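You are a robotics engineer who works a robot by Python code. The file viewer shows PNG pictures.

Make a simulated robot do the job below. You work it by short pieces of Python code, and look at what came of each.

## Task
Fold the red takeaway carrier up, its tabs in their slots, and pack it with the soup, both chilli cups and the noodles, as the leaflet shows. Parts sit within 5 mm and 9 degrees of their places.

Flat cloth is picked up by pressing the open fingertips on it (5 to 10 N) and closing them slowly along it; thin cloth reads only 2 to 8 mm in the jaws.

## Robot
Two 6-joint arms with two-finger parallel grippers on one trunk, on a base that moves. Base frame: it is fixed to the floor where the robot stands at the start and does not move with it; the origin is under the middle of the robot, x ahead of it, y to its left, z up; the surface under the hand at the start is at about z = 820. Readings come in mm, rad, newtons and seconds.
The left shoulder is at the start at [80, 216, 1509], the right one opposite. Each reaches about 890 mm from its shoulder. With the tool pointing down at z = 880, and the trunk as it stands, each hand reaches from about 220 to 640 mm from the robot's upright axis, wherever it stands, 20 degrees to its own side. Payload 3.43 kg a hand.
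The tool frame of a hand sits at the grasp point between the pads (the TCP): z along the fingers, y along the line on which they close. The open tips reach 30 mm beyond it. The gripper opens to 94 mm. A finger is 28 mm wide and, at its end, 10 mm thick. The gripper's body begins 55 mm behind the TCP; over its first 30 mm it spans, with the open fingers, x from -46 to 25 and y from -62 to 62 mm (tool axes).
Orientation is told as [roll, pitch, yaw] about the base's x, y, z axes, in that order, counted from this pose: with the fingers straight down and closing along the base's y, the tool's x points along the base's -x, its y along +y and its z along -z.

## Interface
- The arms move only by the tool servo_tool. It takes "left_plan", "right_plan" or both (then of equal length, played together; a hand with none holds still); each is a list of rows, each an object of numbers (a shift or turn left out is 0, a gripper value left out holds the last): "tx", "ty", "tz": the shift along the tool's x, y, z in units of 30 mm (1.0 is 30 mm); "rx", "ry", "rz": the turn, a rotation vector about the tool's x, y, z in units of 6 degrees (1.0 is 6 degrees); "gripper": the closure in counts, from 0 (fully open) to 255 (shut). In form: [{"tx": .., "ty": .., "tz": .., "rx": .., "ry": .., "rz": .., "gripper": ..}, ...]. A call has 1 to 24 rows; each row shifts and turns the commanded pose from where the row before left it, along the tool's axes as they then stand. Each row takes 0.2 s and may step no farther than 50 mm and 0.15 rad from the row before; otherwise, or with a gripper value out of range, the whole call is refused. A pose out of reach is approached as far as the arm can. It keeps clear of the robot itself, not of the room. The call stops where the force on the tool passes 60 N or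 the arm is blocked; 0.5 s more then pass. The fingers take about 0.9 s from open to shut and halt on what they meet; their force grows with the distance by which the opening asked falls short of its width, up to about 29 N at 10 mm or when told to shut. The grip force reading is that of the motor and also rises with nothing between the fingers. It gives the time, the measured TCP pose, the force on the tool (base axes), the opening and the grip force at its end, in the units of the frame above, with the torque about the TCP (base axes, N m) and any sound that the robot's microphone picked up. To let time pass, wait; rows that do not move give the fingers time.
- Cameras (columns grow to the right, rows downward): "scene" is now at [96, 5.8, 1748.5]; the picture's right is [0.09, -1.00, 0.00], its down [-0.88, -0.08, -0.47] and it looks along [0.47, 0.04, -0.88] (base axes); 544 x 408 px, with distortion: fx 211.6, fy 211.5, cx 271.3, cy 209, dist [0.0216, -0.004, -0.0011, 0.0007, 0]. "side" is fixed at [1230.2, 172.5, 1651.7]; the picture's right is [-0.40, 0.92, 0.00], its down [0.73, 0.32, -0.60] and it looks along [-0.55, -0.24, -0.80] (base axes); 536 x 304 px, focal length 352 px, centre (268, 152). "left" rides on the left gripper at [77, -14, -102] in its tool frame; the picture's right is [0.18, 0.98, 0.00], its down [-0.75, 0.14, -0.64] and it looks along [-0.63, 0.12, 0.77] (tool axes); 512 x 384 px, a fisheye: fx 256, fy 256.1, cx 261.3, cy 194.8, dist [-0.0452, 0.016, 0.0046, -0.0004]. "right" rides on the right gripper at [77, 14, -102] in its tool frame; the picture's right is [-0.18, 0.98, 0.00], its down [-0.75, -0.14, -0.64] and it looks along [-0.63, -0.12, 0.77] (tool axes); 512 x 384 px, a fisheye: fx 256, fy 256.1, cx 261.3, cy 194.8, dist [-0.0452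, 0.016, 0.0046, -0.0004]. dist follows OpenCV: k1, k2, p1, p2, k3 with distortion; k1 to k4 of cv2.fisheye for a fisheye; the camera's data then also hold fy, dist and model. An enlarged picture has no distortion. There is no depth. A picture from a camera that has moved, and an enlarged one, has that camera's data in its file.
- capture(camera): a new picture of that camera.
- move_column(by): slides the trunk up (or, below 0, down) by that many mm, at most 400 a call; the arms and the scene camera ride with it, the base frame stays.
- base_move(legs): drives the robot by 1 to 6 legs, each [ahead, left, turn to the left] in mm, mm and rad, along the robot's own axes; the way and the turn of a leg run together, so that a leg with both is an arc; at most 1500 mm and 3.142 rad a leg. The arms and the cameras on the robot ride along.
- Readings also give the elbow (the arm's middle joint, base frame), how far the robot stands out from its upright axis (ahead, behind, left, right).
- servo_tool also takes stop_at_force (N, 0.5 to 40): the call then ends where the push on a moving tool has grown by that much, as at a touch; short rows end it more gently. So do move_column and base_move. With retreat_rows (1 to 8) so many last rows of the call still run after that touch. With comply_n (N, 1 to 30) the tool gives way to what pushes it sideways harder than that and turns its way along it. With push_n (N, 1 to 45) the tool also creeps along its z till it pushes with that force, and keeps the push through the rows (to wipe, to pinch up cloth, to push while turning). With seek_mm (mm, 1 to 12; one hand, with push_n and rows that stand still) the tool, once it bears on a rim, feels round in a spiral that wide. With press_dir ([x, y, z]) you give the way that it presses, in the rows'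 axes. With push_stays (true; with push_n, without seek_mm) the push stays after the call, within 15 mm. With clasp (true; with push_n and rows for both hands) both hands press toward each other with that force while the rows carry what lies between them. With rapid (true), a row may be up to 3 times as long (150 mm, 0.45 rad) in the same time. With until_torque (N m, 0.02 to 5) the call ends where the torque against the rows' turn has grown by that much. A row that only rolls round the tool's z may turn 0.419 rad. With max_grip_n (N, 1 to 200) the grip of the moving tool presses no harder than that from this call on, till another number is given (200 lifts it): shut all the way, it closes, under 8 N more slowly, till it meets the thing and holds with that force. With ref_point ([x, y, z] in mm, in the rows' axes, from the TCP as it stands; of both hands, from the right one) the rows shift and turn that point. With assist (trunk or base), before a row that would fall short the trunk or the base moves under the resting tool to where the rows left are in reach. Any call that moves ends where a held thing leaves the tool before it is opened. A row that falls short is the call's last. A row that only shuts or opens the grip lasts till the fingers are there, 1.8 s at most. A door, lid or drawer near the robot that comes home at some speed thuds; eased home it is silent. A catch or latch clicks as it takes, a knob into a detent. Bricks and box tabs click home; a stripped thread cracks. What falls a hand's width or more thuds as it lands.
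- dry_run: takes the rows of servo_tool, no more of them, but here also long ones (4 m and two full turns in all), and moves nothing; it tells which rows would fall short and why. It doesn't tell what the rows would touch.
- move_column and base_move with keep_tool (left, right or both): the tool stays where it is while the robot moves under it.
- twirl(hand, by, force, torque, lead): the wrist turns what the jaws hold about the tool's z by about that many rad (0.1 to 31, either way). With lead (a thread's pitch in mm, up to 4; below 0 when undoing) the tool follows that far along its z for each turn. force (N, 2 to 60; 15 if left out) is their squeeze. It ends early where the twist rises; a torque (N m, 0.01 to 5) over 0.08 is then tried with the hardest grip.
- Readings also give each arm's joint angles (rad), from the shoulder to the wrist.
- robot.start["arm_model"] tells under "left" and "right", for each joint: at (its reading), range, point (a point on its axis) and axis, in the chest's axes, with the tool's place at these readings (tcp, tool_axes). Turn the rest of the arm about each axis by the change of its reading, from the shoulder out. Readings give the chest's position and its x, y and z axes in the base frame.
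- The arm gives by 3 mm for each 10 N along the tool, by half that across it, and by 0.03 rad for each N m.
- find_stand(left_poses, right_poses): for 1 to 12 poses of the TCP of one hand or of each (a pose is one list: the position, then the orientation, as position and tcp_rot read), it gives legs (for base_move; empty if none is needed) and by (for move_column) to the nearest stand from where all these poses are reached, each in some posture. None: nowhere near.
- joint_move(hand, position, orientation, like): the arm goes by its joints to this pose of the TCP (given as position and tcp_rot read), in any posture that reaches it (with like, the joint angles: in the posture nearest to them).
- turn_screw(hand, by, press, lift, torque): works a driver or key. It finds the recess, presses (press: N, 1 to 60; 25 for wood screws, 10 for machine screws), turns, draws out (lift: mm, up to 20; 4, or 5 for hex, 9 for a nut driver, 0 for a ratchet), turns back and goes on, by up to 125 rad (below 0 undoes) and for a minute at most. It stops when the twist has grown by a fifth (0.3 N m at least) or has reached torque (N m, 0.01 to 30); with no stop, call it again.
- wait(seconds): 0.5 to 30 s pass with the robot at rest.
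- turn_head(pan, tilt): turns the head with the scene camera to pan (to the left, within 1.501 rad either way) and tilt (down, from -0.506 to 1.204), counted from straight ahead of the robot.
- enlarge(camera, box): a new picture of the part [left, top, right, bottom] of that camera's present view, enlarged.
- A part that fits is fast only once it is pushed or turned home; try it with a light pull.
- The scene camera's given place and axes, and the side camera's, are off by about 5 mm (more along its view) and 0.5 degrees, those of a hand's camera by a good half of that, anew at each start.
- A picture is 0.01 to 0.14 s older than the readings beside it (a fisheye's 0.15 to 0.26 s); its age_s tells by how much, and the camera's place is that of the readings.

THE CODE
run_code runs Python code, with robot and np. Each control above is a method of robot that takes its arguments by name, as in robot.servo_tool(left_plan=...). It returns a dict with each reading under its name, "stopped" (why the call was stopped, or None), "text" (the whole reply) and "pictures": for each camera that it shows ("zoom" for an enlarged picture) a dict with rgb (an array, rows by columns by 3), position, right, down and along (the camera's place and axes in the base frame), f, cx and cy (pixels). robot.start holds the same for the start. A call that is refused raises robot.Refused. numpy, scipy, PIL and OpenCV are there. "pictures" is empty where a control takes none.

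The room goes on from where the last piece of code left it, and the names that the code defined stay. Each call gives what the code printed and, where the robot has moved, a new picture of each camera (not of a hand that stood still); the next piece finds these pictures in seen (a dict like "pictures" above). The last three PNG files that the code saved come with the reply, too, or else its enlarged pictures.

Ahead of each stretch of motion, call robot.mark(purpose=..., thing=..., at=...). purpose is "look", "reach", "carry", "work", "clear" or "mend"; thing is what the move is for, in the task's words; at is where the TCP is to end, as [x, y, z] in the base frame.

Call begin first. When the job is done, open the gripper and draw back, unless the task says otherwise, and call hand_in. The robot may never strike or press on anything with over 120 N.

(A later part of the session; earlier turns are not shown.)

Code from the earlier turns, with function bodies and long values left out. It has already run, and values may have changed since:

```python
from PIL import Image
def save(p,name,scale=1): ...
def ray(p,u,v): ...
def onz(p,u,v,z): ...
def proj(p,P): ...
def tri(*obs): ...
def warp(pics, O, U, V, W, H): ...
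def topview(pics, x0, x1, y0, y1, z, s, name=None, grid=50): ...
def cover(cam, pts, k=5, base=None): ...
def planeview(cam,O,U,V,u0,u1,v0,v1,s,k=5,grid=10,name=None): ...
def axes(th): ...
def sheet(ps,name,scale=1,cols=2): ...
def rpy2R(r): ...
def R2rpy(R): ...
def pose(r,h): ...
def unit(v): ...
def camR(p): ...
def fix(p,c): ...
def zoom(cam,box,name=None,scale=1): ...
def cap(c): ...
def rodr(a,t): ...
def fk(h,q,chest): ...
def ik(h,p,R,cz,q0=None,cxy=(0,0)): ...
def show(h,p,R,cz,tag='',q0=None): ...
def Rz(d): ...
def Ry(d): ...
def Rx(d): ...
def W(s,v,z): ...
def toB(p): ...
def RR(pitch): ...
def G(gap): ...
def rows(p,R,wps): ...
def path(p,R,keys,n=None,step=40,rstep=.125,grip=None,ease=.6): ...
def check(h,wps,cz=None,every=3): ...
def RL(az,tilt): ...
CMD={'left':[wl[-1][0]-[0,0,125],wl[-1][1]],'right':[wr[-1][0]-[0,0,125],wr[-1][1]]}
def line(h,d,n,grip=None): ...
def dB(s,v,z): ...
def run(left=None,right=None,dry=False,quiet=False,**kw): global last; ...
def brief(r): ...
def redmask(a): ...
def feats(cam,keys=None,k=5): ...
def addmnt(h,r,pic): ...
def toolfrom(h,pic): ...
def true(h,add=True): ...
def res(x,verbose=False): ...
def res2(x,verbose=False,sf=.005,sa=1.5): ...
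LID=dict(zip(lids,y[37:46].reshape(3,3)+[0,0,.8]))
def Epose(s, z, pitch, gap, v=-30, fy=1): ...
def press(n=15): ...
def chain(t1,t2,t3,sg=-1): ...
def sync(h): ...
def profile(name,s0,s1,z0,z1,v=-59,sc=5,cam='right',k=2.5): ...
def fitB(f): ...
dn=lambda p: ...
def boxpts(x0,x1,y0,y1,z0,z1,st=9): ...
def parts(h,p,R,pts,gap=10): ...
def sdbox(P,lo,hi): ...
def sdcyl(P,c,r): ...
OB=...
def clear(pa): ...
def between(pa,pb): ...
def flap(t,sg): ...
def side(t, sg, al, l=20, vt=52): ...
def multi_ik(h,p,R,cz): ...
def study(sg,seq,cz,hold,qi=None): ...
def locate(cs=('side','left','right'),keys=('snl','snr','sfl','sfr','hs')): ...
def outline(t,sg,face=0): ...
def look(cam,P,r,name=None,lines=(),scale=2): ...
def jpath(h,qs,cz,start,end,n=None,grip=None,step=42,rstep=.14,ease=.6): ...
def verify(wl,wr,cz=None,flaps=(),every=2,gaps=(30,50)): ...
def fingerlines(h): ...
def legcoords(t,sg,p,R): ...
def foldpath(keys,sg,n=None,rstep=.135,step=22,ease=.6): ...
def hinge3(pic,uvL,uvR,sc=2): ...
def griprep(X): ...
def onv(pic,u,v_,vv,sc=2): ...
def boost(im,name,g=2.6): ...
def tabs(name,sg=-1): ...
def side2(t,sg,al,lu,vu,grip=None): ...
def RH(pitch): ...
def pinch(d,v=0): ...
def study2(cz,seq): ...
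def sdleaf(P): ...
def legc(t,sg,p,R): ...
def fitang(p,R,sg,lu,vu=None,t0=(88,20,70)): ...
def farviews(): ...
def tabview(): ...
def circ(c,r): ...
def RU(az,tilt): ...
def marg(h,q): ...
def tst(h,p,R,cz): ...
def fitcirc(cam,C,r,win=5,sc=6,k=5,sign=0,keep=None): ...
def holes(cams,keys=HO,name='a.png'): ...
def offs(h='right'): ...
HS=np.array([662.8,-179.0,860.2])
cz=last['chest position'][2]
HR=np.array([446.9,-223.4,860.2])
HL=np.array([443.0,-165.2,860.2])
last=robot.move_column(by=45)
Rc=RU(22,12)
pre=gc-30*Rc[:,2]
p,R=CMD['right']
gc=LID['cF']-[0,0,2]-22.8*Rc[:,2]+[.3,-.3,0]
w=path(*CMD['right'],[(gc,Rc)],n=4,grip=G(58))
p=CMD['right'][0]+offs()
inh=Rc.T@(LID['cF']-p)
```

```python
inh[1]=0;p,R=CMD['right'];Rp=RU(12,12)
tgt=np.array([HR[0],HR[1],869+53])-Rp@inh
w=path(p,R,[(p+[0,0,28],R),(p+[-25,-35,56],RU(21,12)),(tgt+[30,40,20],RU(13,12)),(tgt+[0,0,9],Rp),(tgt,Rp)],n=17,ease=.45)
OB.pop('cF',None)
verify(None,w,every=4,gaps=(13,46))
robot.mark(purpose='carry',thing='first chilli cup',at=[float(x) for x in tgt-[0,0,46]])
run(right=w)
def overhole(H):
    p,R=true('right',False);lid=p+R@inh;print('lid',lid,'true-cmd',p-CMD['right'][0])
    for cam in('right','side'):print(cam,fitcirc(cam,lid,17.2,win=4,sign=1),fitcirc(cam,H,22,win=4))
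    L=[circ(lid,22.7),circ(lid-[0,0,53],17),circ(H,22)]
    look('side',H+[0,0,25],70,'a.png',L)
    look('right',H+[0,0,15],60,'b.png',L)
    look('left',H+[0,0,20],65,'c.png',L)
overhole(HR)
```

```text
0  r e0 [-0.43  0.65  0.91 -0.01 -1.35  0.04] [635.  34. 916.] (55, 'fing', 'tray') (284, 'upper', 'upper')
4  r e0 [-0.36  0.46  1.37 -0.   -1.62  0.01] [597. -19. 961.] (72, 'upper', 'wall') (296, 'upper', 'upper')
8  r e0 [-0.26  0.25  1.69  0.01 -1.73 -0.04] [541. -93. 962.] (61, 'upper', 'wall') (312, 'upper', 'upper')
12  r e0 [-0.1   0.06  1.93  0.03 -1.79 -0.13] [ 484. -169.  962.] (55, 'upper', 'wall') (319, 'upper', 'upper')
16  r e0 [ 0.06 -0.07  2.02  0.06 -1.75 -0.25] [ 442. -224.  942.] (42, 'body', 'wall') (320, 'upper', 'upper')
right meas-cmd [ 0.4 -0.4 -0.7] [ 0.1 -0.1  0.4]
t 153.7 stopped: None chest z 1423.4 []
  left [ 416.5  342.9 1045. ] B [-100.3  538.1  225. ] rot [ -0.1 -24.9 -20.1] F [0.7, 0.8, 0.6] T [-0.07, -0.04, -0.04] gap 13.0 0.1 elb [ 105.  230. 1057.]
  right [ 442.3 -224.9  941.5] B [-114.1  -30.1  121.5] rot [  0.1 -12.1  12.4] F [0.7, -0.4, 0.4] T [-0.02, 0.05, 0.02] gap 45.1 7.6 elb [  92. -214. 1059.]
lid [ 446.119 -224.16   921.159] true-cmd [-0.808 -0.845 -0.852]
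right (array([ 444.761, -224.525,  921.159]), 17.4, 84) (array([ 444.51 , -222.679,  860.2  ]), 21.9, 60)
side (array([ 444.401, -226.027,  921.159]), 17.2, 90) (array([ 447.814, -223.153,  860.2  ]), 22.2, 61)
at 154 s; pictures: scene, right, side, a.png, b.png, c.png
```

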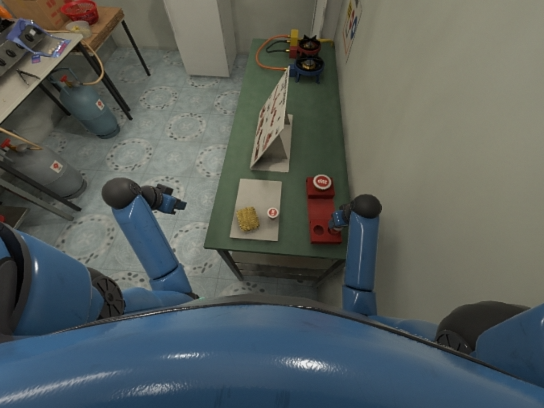

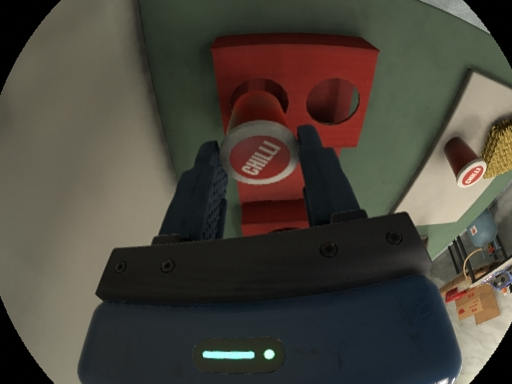

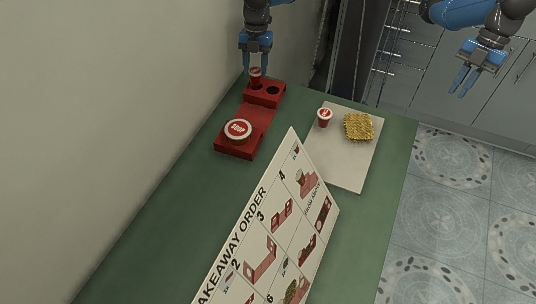

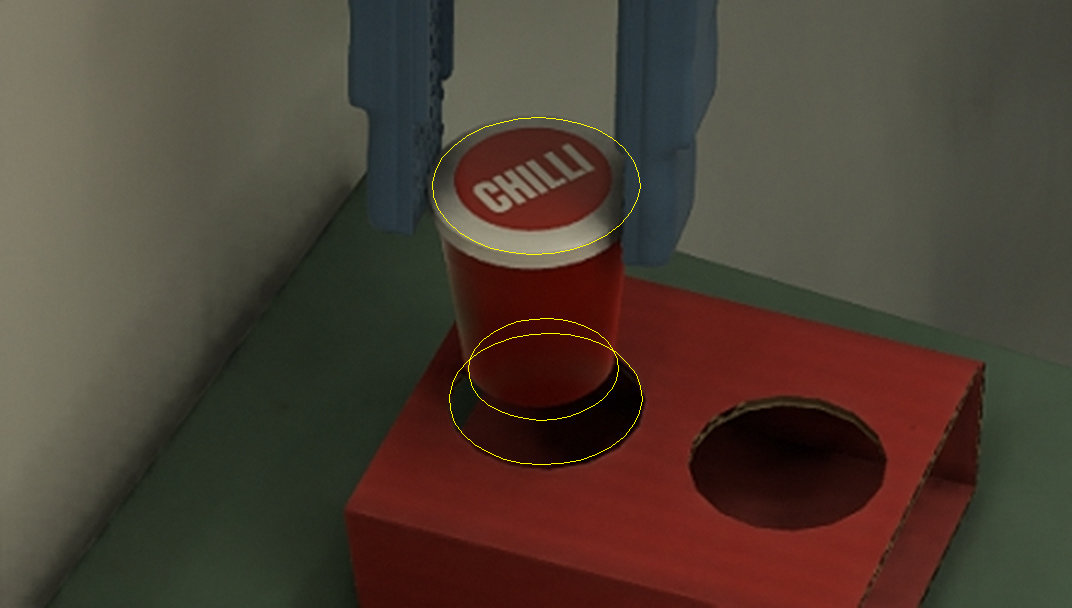

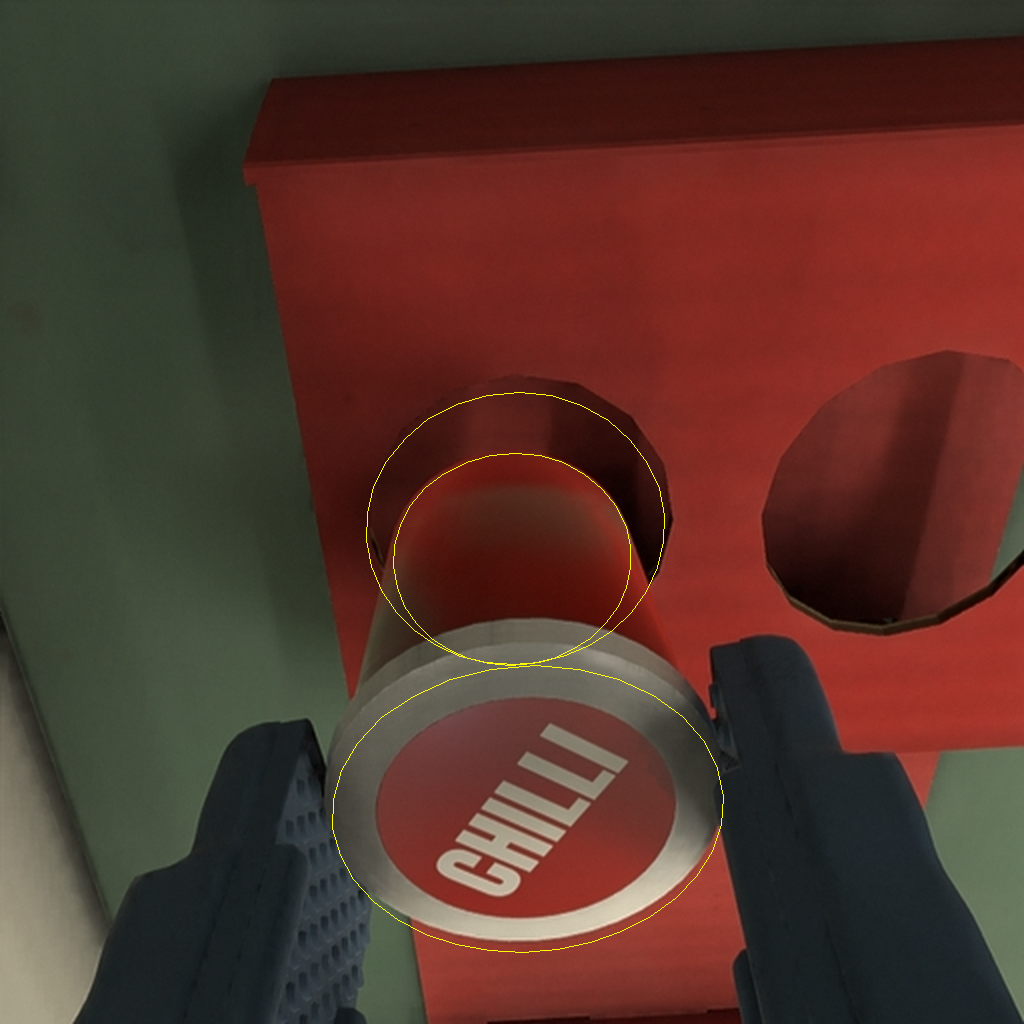

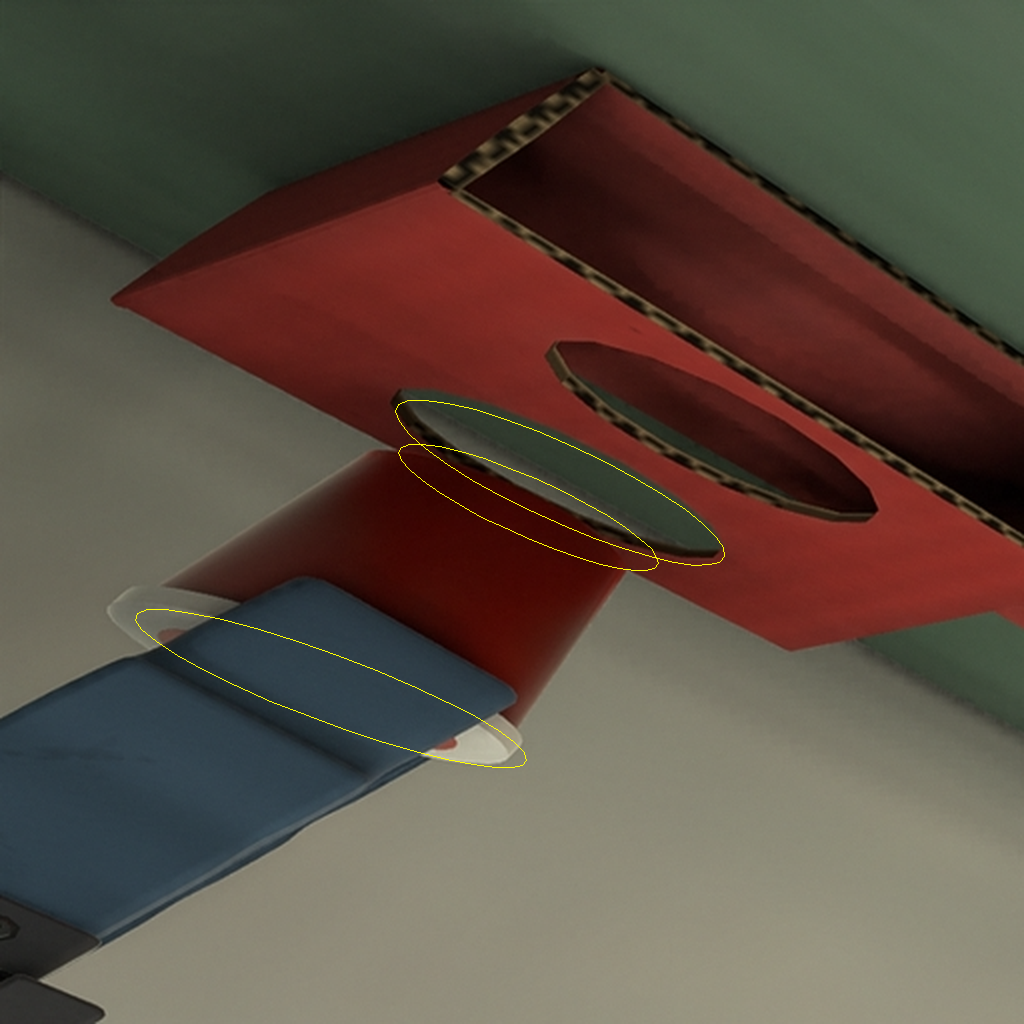

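```python
p,R=CMD['right']
run(right=path(p,R,[(p+[1.5,1.9,-10],R),(p+[1.5,1.9,-39],R)],n=4),quiet=True)
print(last['right_ft_force'])
run(right=line('right',[0,0,-14],8),stop_at_force=2)
overhole(HR)
```

```text
[0.1, -0.1, -1.0]
right meas-cmd [ 0.  -0.7  5.3] [ 0.1 -0.1  0.4]
t 156.7 stopped: stopped in row 7 (right hand): the force on the tool changed by as much as was asked; the commanded pose now lies on the row's line, as far along as the tool got chest z 1423.4 []
  left [ 416.1  342.7 1045.1] B [-100.7  538.   225.1] rot [ -0.1 -24.9 -20.1] F [-0.1, -0.6, 0.1] T [0.03, 0.0, -0.02] gap 13.0 0.0 elb [ 105.  230. 1057.]
  right [ 443.4 -223.3  894.5] B [-112.9  -28.6   74.5] rot [  0.1 -12.1  12.4] F [-0.1, 0.7, 1.0] T [-0.05, 0.02, -0.01] gap 45.1 7.7 elb [  84. -217. 1058.]
lid [ 447.486 -220.825  875.241] true-cmd [-0.915  0.588  0.97 ]
right (array([ 446.15 , -221.222,  875.241]), 17.3, 84) (array([ 445.472, -221.728,  860.2  ]), 22.4, 41)
side (array([ 447.091, -223.023,  875.241]), 17.3, 90) (array([ 448.975, -222.444,  860.2  ]), 20.9, 44)
at 157 s; pictures: scene, right, side, a.png, b.png, c.png
```

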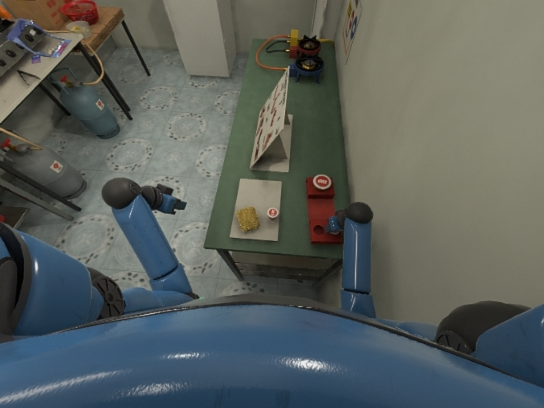

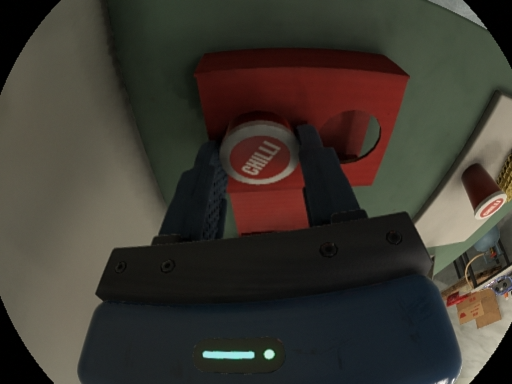

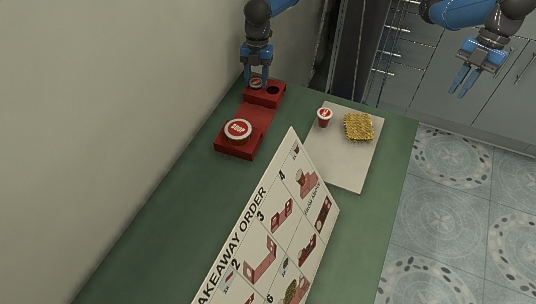

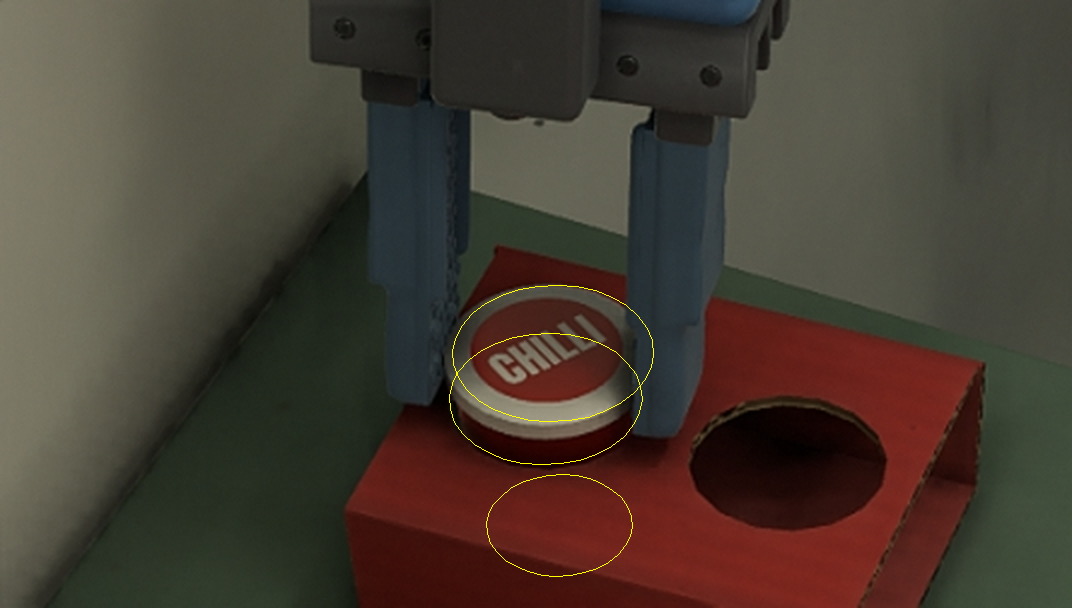

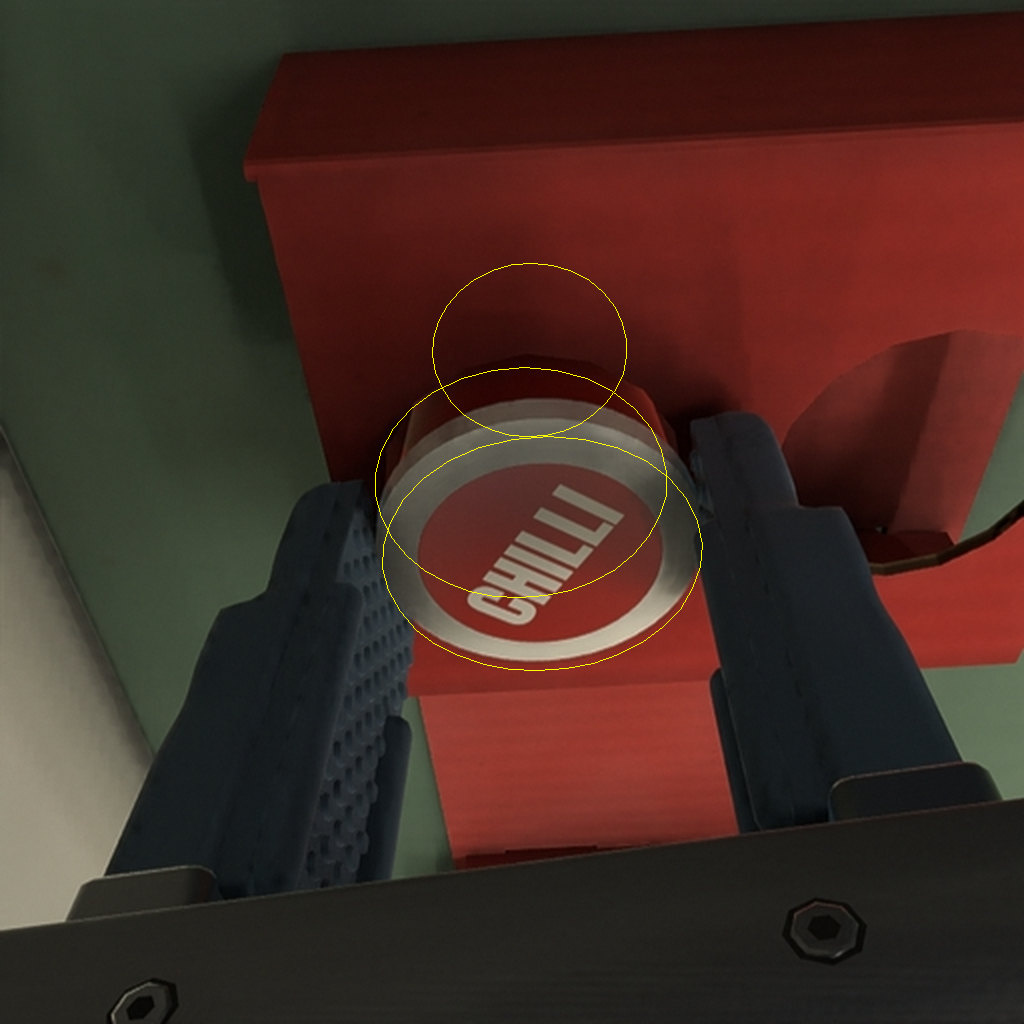

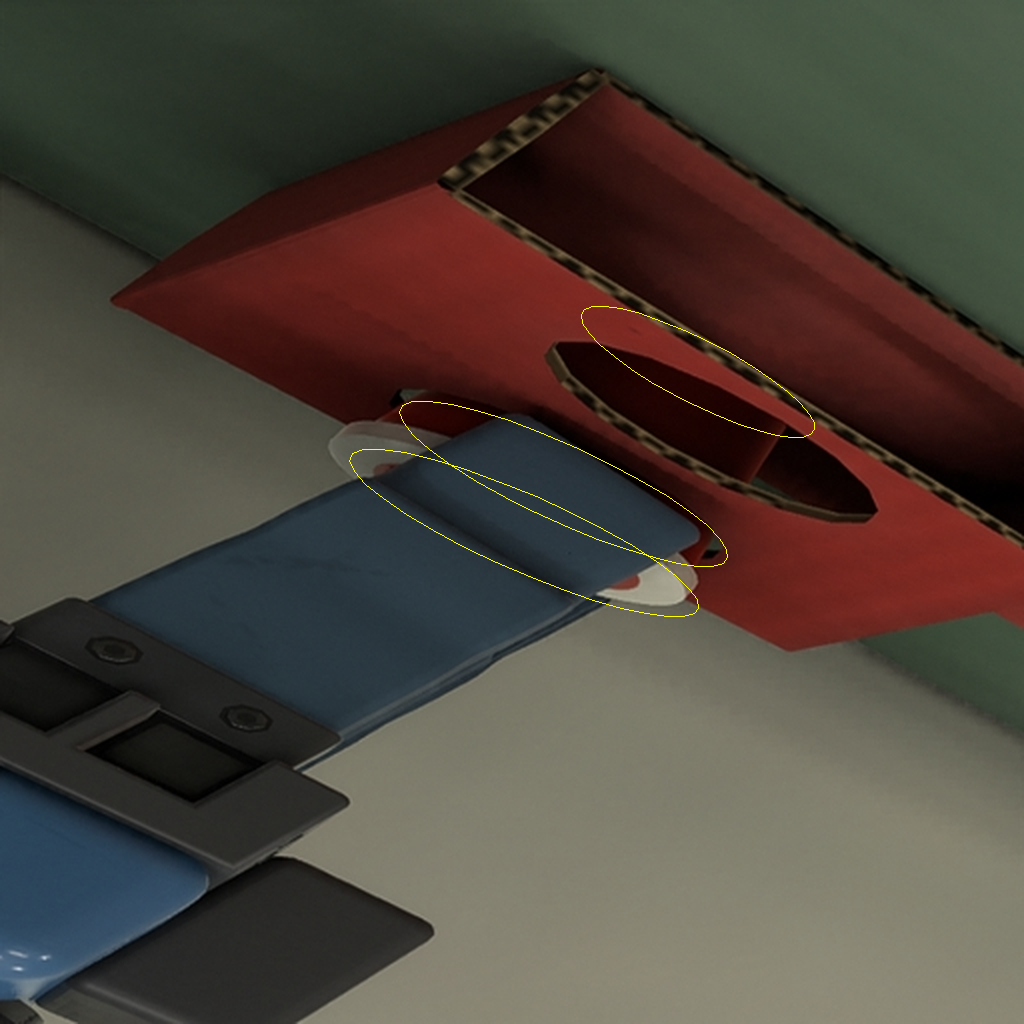

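```python
p,R=CMD['right']
Rc=RU(68,12);LID['cN']=np.array([495.2,27.0,884.3]);gc=LID['cN']-[0,0,2]-22.8*Rc[:,2];pre=gc-30*Rc[:,2]
w0=[(p,R,G(60))]+[(p+[0,0,z],R,G(60)) for z in(9,26)]
w=path(p+[0,0,26],R,[(p+[3,22,48],RU(17,12)),(pre+[-6,-40,12],RU(62,12)),(pre,Rc)],n=11,grip=G(60),ease=.7)
verify(None,w,every=3,gaps=(13,60))
robot.mark(purpose='clear',thing='first chilli cup',at=[float(x) for x in w0[-1][0]])
run(right=w0[:1],quiet=True);print(last['right_finger_gap']);assert last['right_finger_gap']>54
robot.mark(purpose='reach',thing='second chilli cup',at=[float(x) for x in gc])
run(right=w0[1:]+w);print(offs())
for cam in('right','side'):print(cam,fitcirc(cam,LID['cN'],17.2,win=4,sign=1))
look('side',LID['cN']+[0,0,10],70,'a.png',[circ(LID['cN'],23)]+fingerlines('right'))
look('side',HR+[0,25,0],80,'b.png')
```

```text
0  r e0 [ 0.01 -0.06  2.    0.06 -1.74 -0.26] [ 445. -207.  939.] (54, 'upper', 'wall') (320, 'upper', 'upper')
3  r e0 [-0.14  0.    1.95  0.09 -1.76 -0.39] [ 458. -144.  945.] (54, 'upper', 'wall') (320, 'upper', 'upper')
6  r e0 [-0.28  0.09  1.85  0.12 -1.76 -0.54] [473. -80. 946.] (57, 'upper', 'wall') (317, 'upper', 'upper')
9  r e0 [-0.42  0.21  1.68  0.14 -1.73 -0.68] [488.  -5. 942.] (30, 'fing', 'cN') (285, 'body', 'body')
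10  r e0 [-0.45  0.25  1.61  0.14 -1.7  -0.7 ] [491.  17. 934.] (21, 'fing', 'cN') (269, 'body', 'body')
60.0
right meas-cmd [-1.5 -0.7  2.2] [ 0.3 -0.   0.3]
t 160.7 stopped: None chest z 1423.3 []
  left [ 416.1  342.7 1045.2] B [-100.7  538.   225.2] rot [ -0.1 -24.9 -20.1] F [0.0, 0.0, -0.5] T [-0.01, -0.02, 0.03] gap 13.0 0.0 elb [ 105.  230. 1057.]
  right [489.6  16.1 936.1] B [-50.1 207.  116.1] rot [  0.1 -12.3  68.3] F [0.1, -0.2, 0.7] T [0.0, -0.01, -0.02] gap 60.0 0.0 elb [ 190. -158. 1082.]
[-1.69  -0.505  1.876]
right (array([492.994,  25.796, 884.3  ]), 17.3, 90)
side (array([495.357,  27.37 , 884.3  ]), 17.1, 71)
at 161 s; pictures: scene, right, side, a.png, b.png
```

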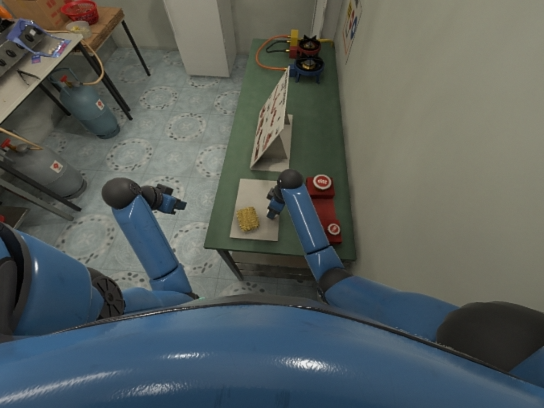

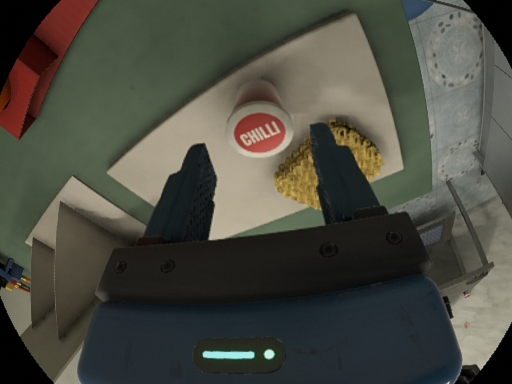

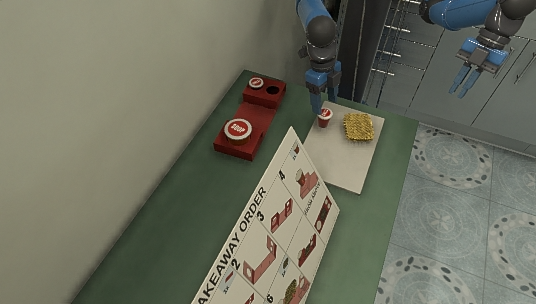

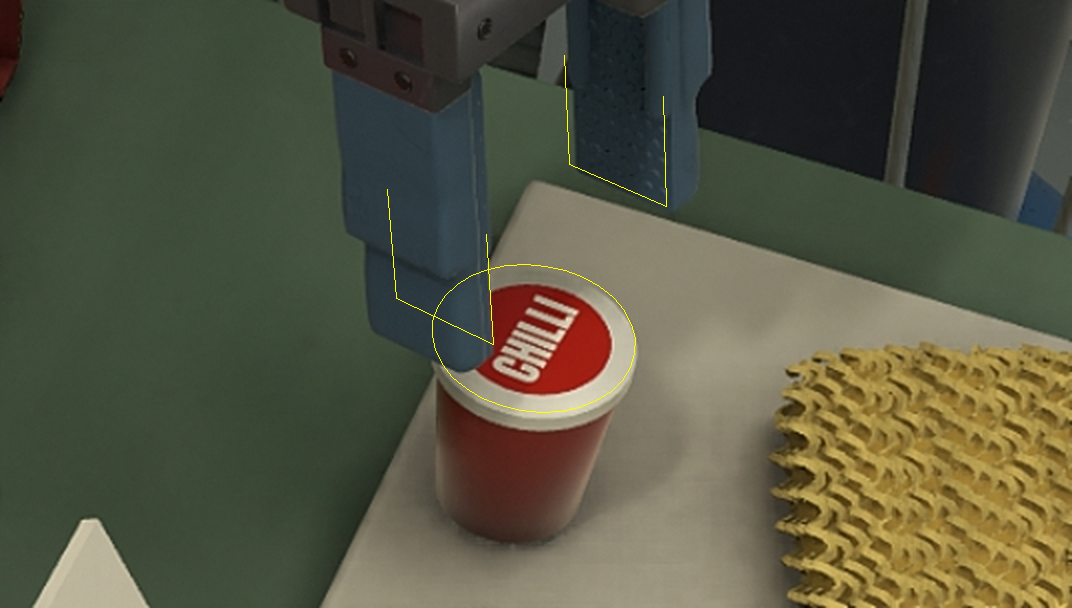

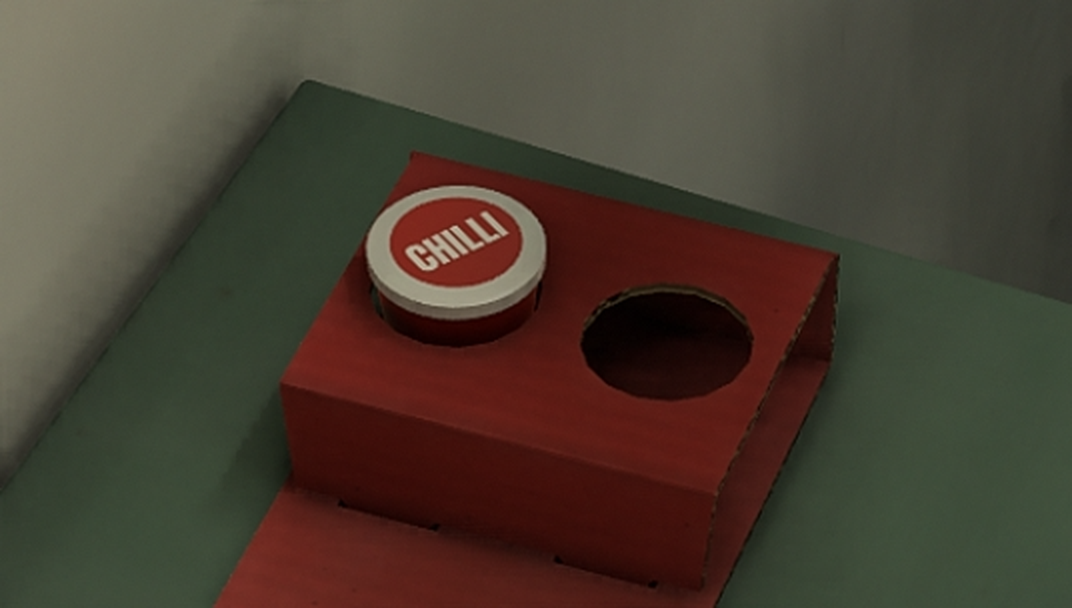

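```python
LID['cN']=np.array([493.6,26.6,884.3]);off=offs()
gc=LID['cN']-[0,0,2]-22.8*Rc[:,2]-off+[0,0,.5]
w=path(*CMD['right'],[(gc,Rc)],n=4,grip=G(57))
run(right=w+[(gc,Rc,255)],max_grip_n=9)
off=offs();p=CMD['right'][0]+off;inh=Rc.T@(LID['cN']-p);print(off,inh)
assert 43<last['right_finger_gap']<47 and 18.5<inh[2]<24
inh[1]=0;p,R=CMD['right'];Rp=Rc
tgt=np.array([HL[0],HL[1],869+53])-Rp@inh-off*[1,1,0]
w=path(p,R,[(p+[0,0,26],R),(p+[-9,-35,51],R),(tgt+[8,30,15],R),(tgt+[0,0,7],Rp),(tgt,Rp)],n=13,ease=.45)
OB.pop('cN',None)
verify(None,w,every=4,gaps=(13,46))
robot.mark(purpose='carry',thing='second chilli cup',at=[float(x) for x in tgt-[0,0,47]])
run(right=w)
overhole(HL)
```

```text
right meas-cmd [-1.   0.2  1.3] [0.3 0.1 0.3]
t 163.1 stopped: None chest z 1423.3 []
  left [ 416.2  342.8 1045.2] B [-100.6  538.1  225.2] rot [ -0.1 -24.9 -20.1] F [0.5, -0.4, 0.1] T [-0.05, 0.02, -0.01] gap 13.0 0.0 elb [ 105.  230. 1057.]
  right [492.5  22.9 904.5] B [-46.8 213.6  84.5] rot [  0.2 -12.2  68.2] F [-0.5, 0.5, -0.7] T [0.0, 0.0, 0.04] gap 45.1 7.2 elb [ 192. -158. 1080.]
[-1.447 -0.172  0.984] [-0.106  0.101 20.378]
0  r e0 [-0.46  0.25  1.53  0.14 -1.63 -0.7 ] [494.  23. 913.] (36, 'fing', 'nood') (267, 'fing', 'box')
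4  r e0 [-0.36  0.18  1.76  0.16 -1.8  -0.78] [480. -30. 955.] (61, 'upper', 'wall') (305, 'upper', 'elb')
8  r e0 [-0.18  0.07  1.91  0.18 -1.86 -0.94] [ 459. -109.  957.] (56, 'upper', 'wall') (318, 'upper', 'upper')
12  r e0 [-0.02  0.    1.94  0.2  -1.85 -1.1 ] [ 443. -169.  942.] (37, 'cam', 'wall') (320, 'upper', 'upper')
right meas-cmd [ 0.1 -1.6  0.7] [0.1 0.1 0.4]
t 166.1 stopped: None chest z 1423.3 []
  left [ 416.2  342.8 1045.1] B [-100.6  538.1  225.1] rot [ -0.1 -24.9 -20.1] F [0.5, -0.4, -0.2] T [0.01, -0.04, -0.01] gap 13.0 0.1 elb [ 105.  230. 1057.]
  right [ 442.9 -170.7  942.6] B [-109.7   23.9  122.6] rot [  0.2 -12.1  68.4] F [0.6, -0.3, -0.3] T [0.0, 0.01, -0.03] gap 45.1 7.1 elb [ 118. -212. 1060.]
lid [ 444.428 -165.427  923.924] true-cmd [ 0.086 -0.508  1.91 ]
right (array([ 444.901, -164.616,  923.924]), 17.5, 77) (array([ 442.22 , -164.334,  860.2  ]), 21.8, 59)
side (array([ 445.078, -166.922,  923.924]), 17.1, 63) (array([ 443.736, -164.994,  860.2  ]), 22.2, 60)
at 166 s; pictures: scene, right, side, a.png, b.png, c.png
```

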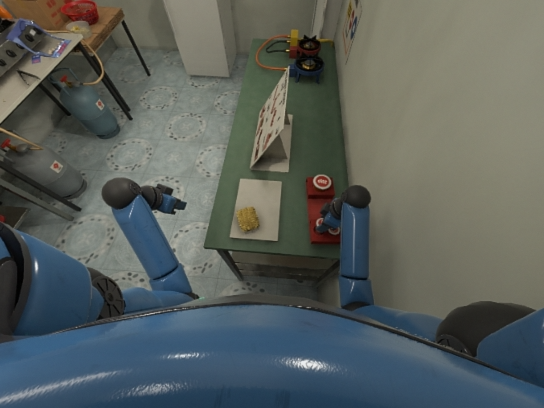

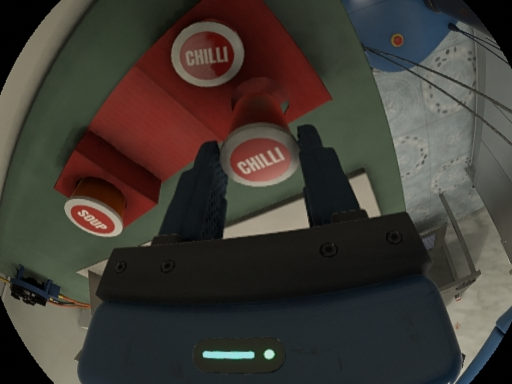

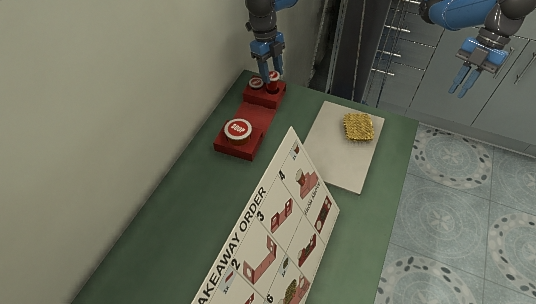

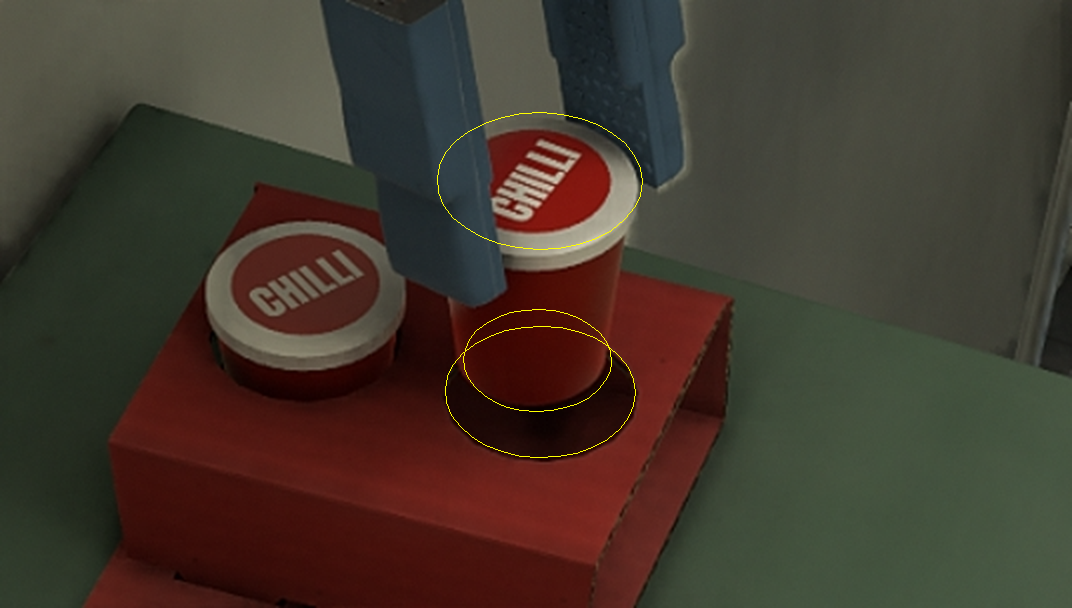

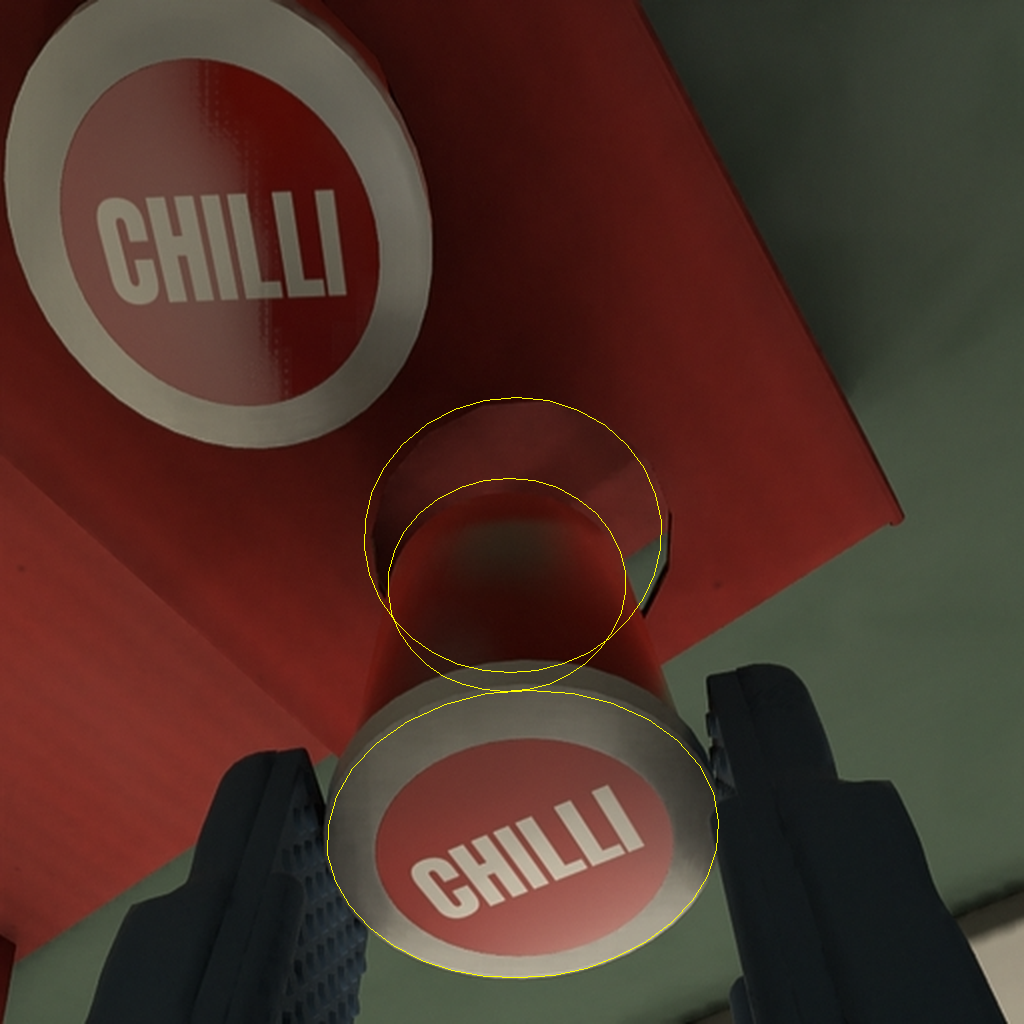

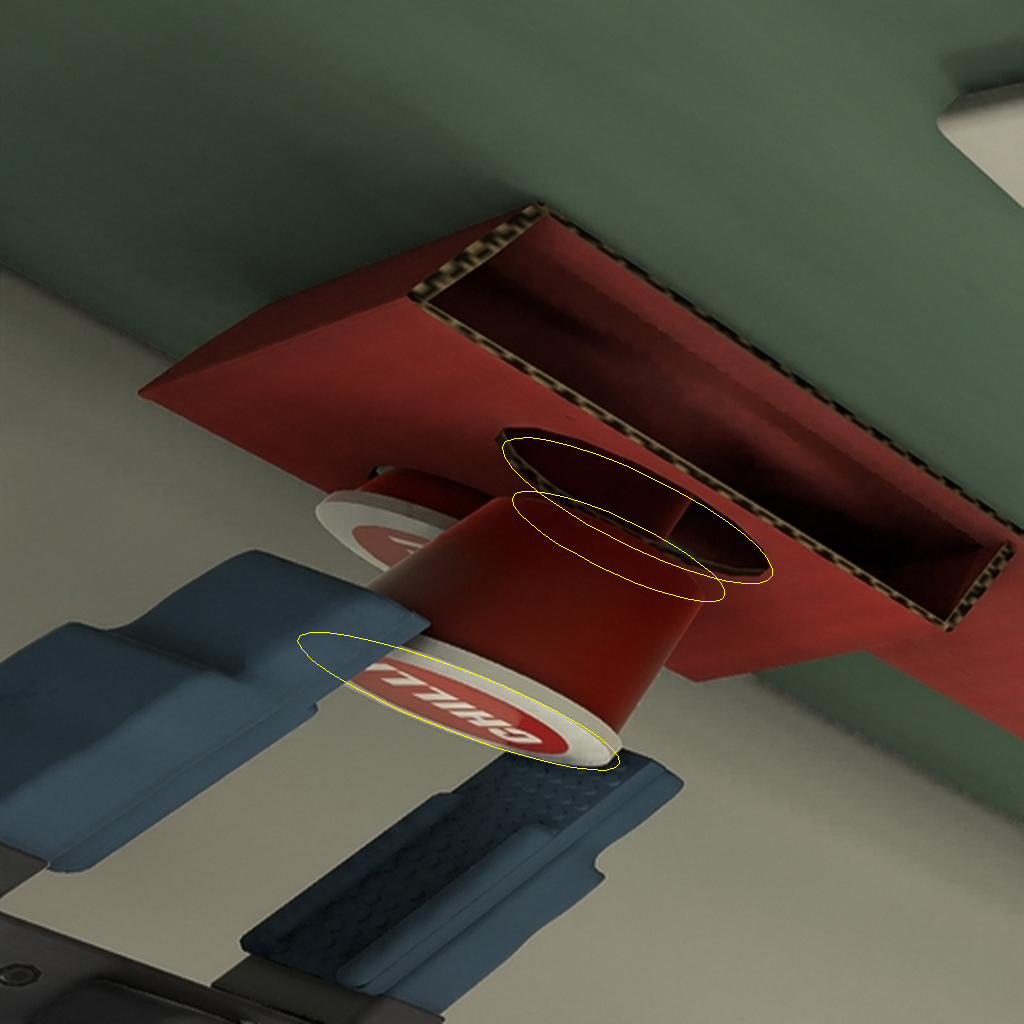

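```python
p,R=CMD['right']
run(right=path(p,R,[(p+[-2.2,1.3,-10],R),(p+[-2.2,1.3,-40],R)],n=4),quiet=True)
print(last['right_ft_force'])
run(right=line('right',[0,0,-13],8),stop_at_force=2)
overhole(HL)
ims=[planeview(c,[477,131,854],Rz(22)@[0,-1,0],Rz(22)@[1,0,0],-60,60,-70,70,4,k=5)[0] for c in('side','scene','left')]
Image.fromarray(np.hstack([np.array(i) for i in ims])).save('d.png')
```

```text
[-0.4, -0.4, -0.1]
right meas-cmd [ 0.8 -0.7  4.9] [0.1 0.2 0.4]
t 169.0 stopped: stopped in row 7 (right hand): the force on the tool changed by as much as was asked; the commanded pose now lies on the row's line, as far along as the tool got chest z 1423.3 []
  left [ 416.1  342.8 1045.1] B [-100.7  538.1  225.1] rot [ -0.1 -24.9 -20.1] F [0.4, -0.5, -0.3] T [-0.01, 0.0, 0.01] gap 13.0 0.0 elb [ 105.  230. 1057.]
  right [ 441.4 -168.5  893.8] B [-111.1   26.2   73.8] rot [  0.2 -12.   68.4] F [-0.4, 0.9, 1.2] T [0.05, -0.02, 0.03] gap 45.1 7.5 elb [ 108. -215. 1059.]
lid [ 442.569 -164.451  873.744] true-cmd [ 0.402 -0.801 -0.155]
right (array([ 443.229, -163.981,  873.744]), 17.2, 69) (array([ 441.287, -166.39 ,  860.2  ]), 21.2, 39)
side (array([ 441.599, -165.345,  873.744]), 17.1, 64) (array([ 444.463, -163.232,  860.2  ]), 20.4, 31)
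at 169 s; pictures: scene, right, side, b.png, c.png, d.png
```

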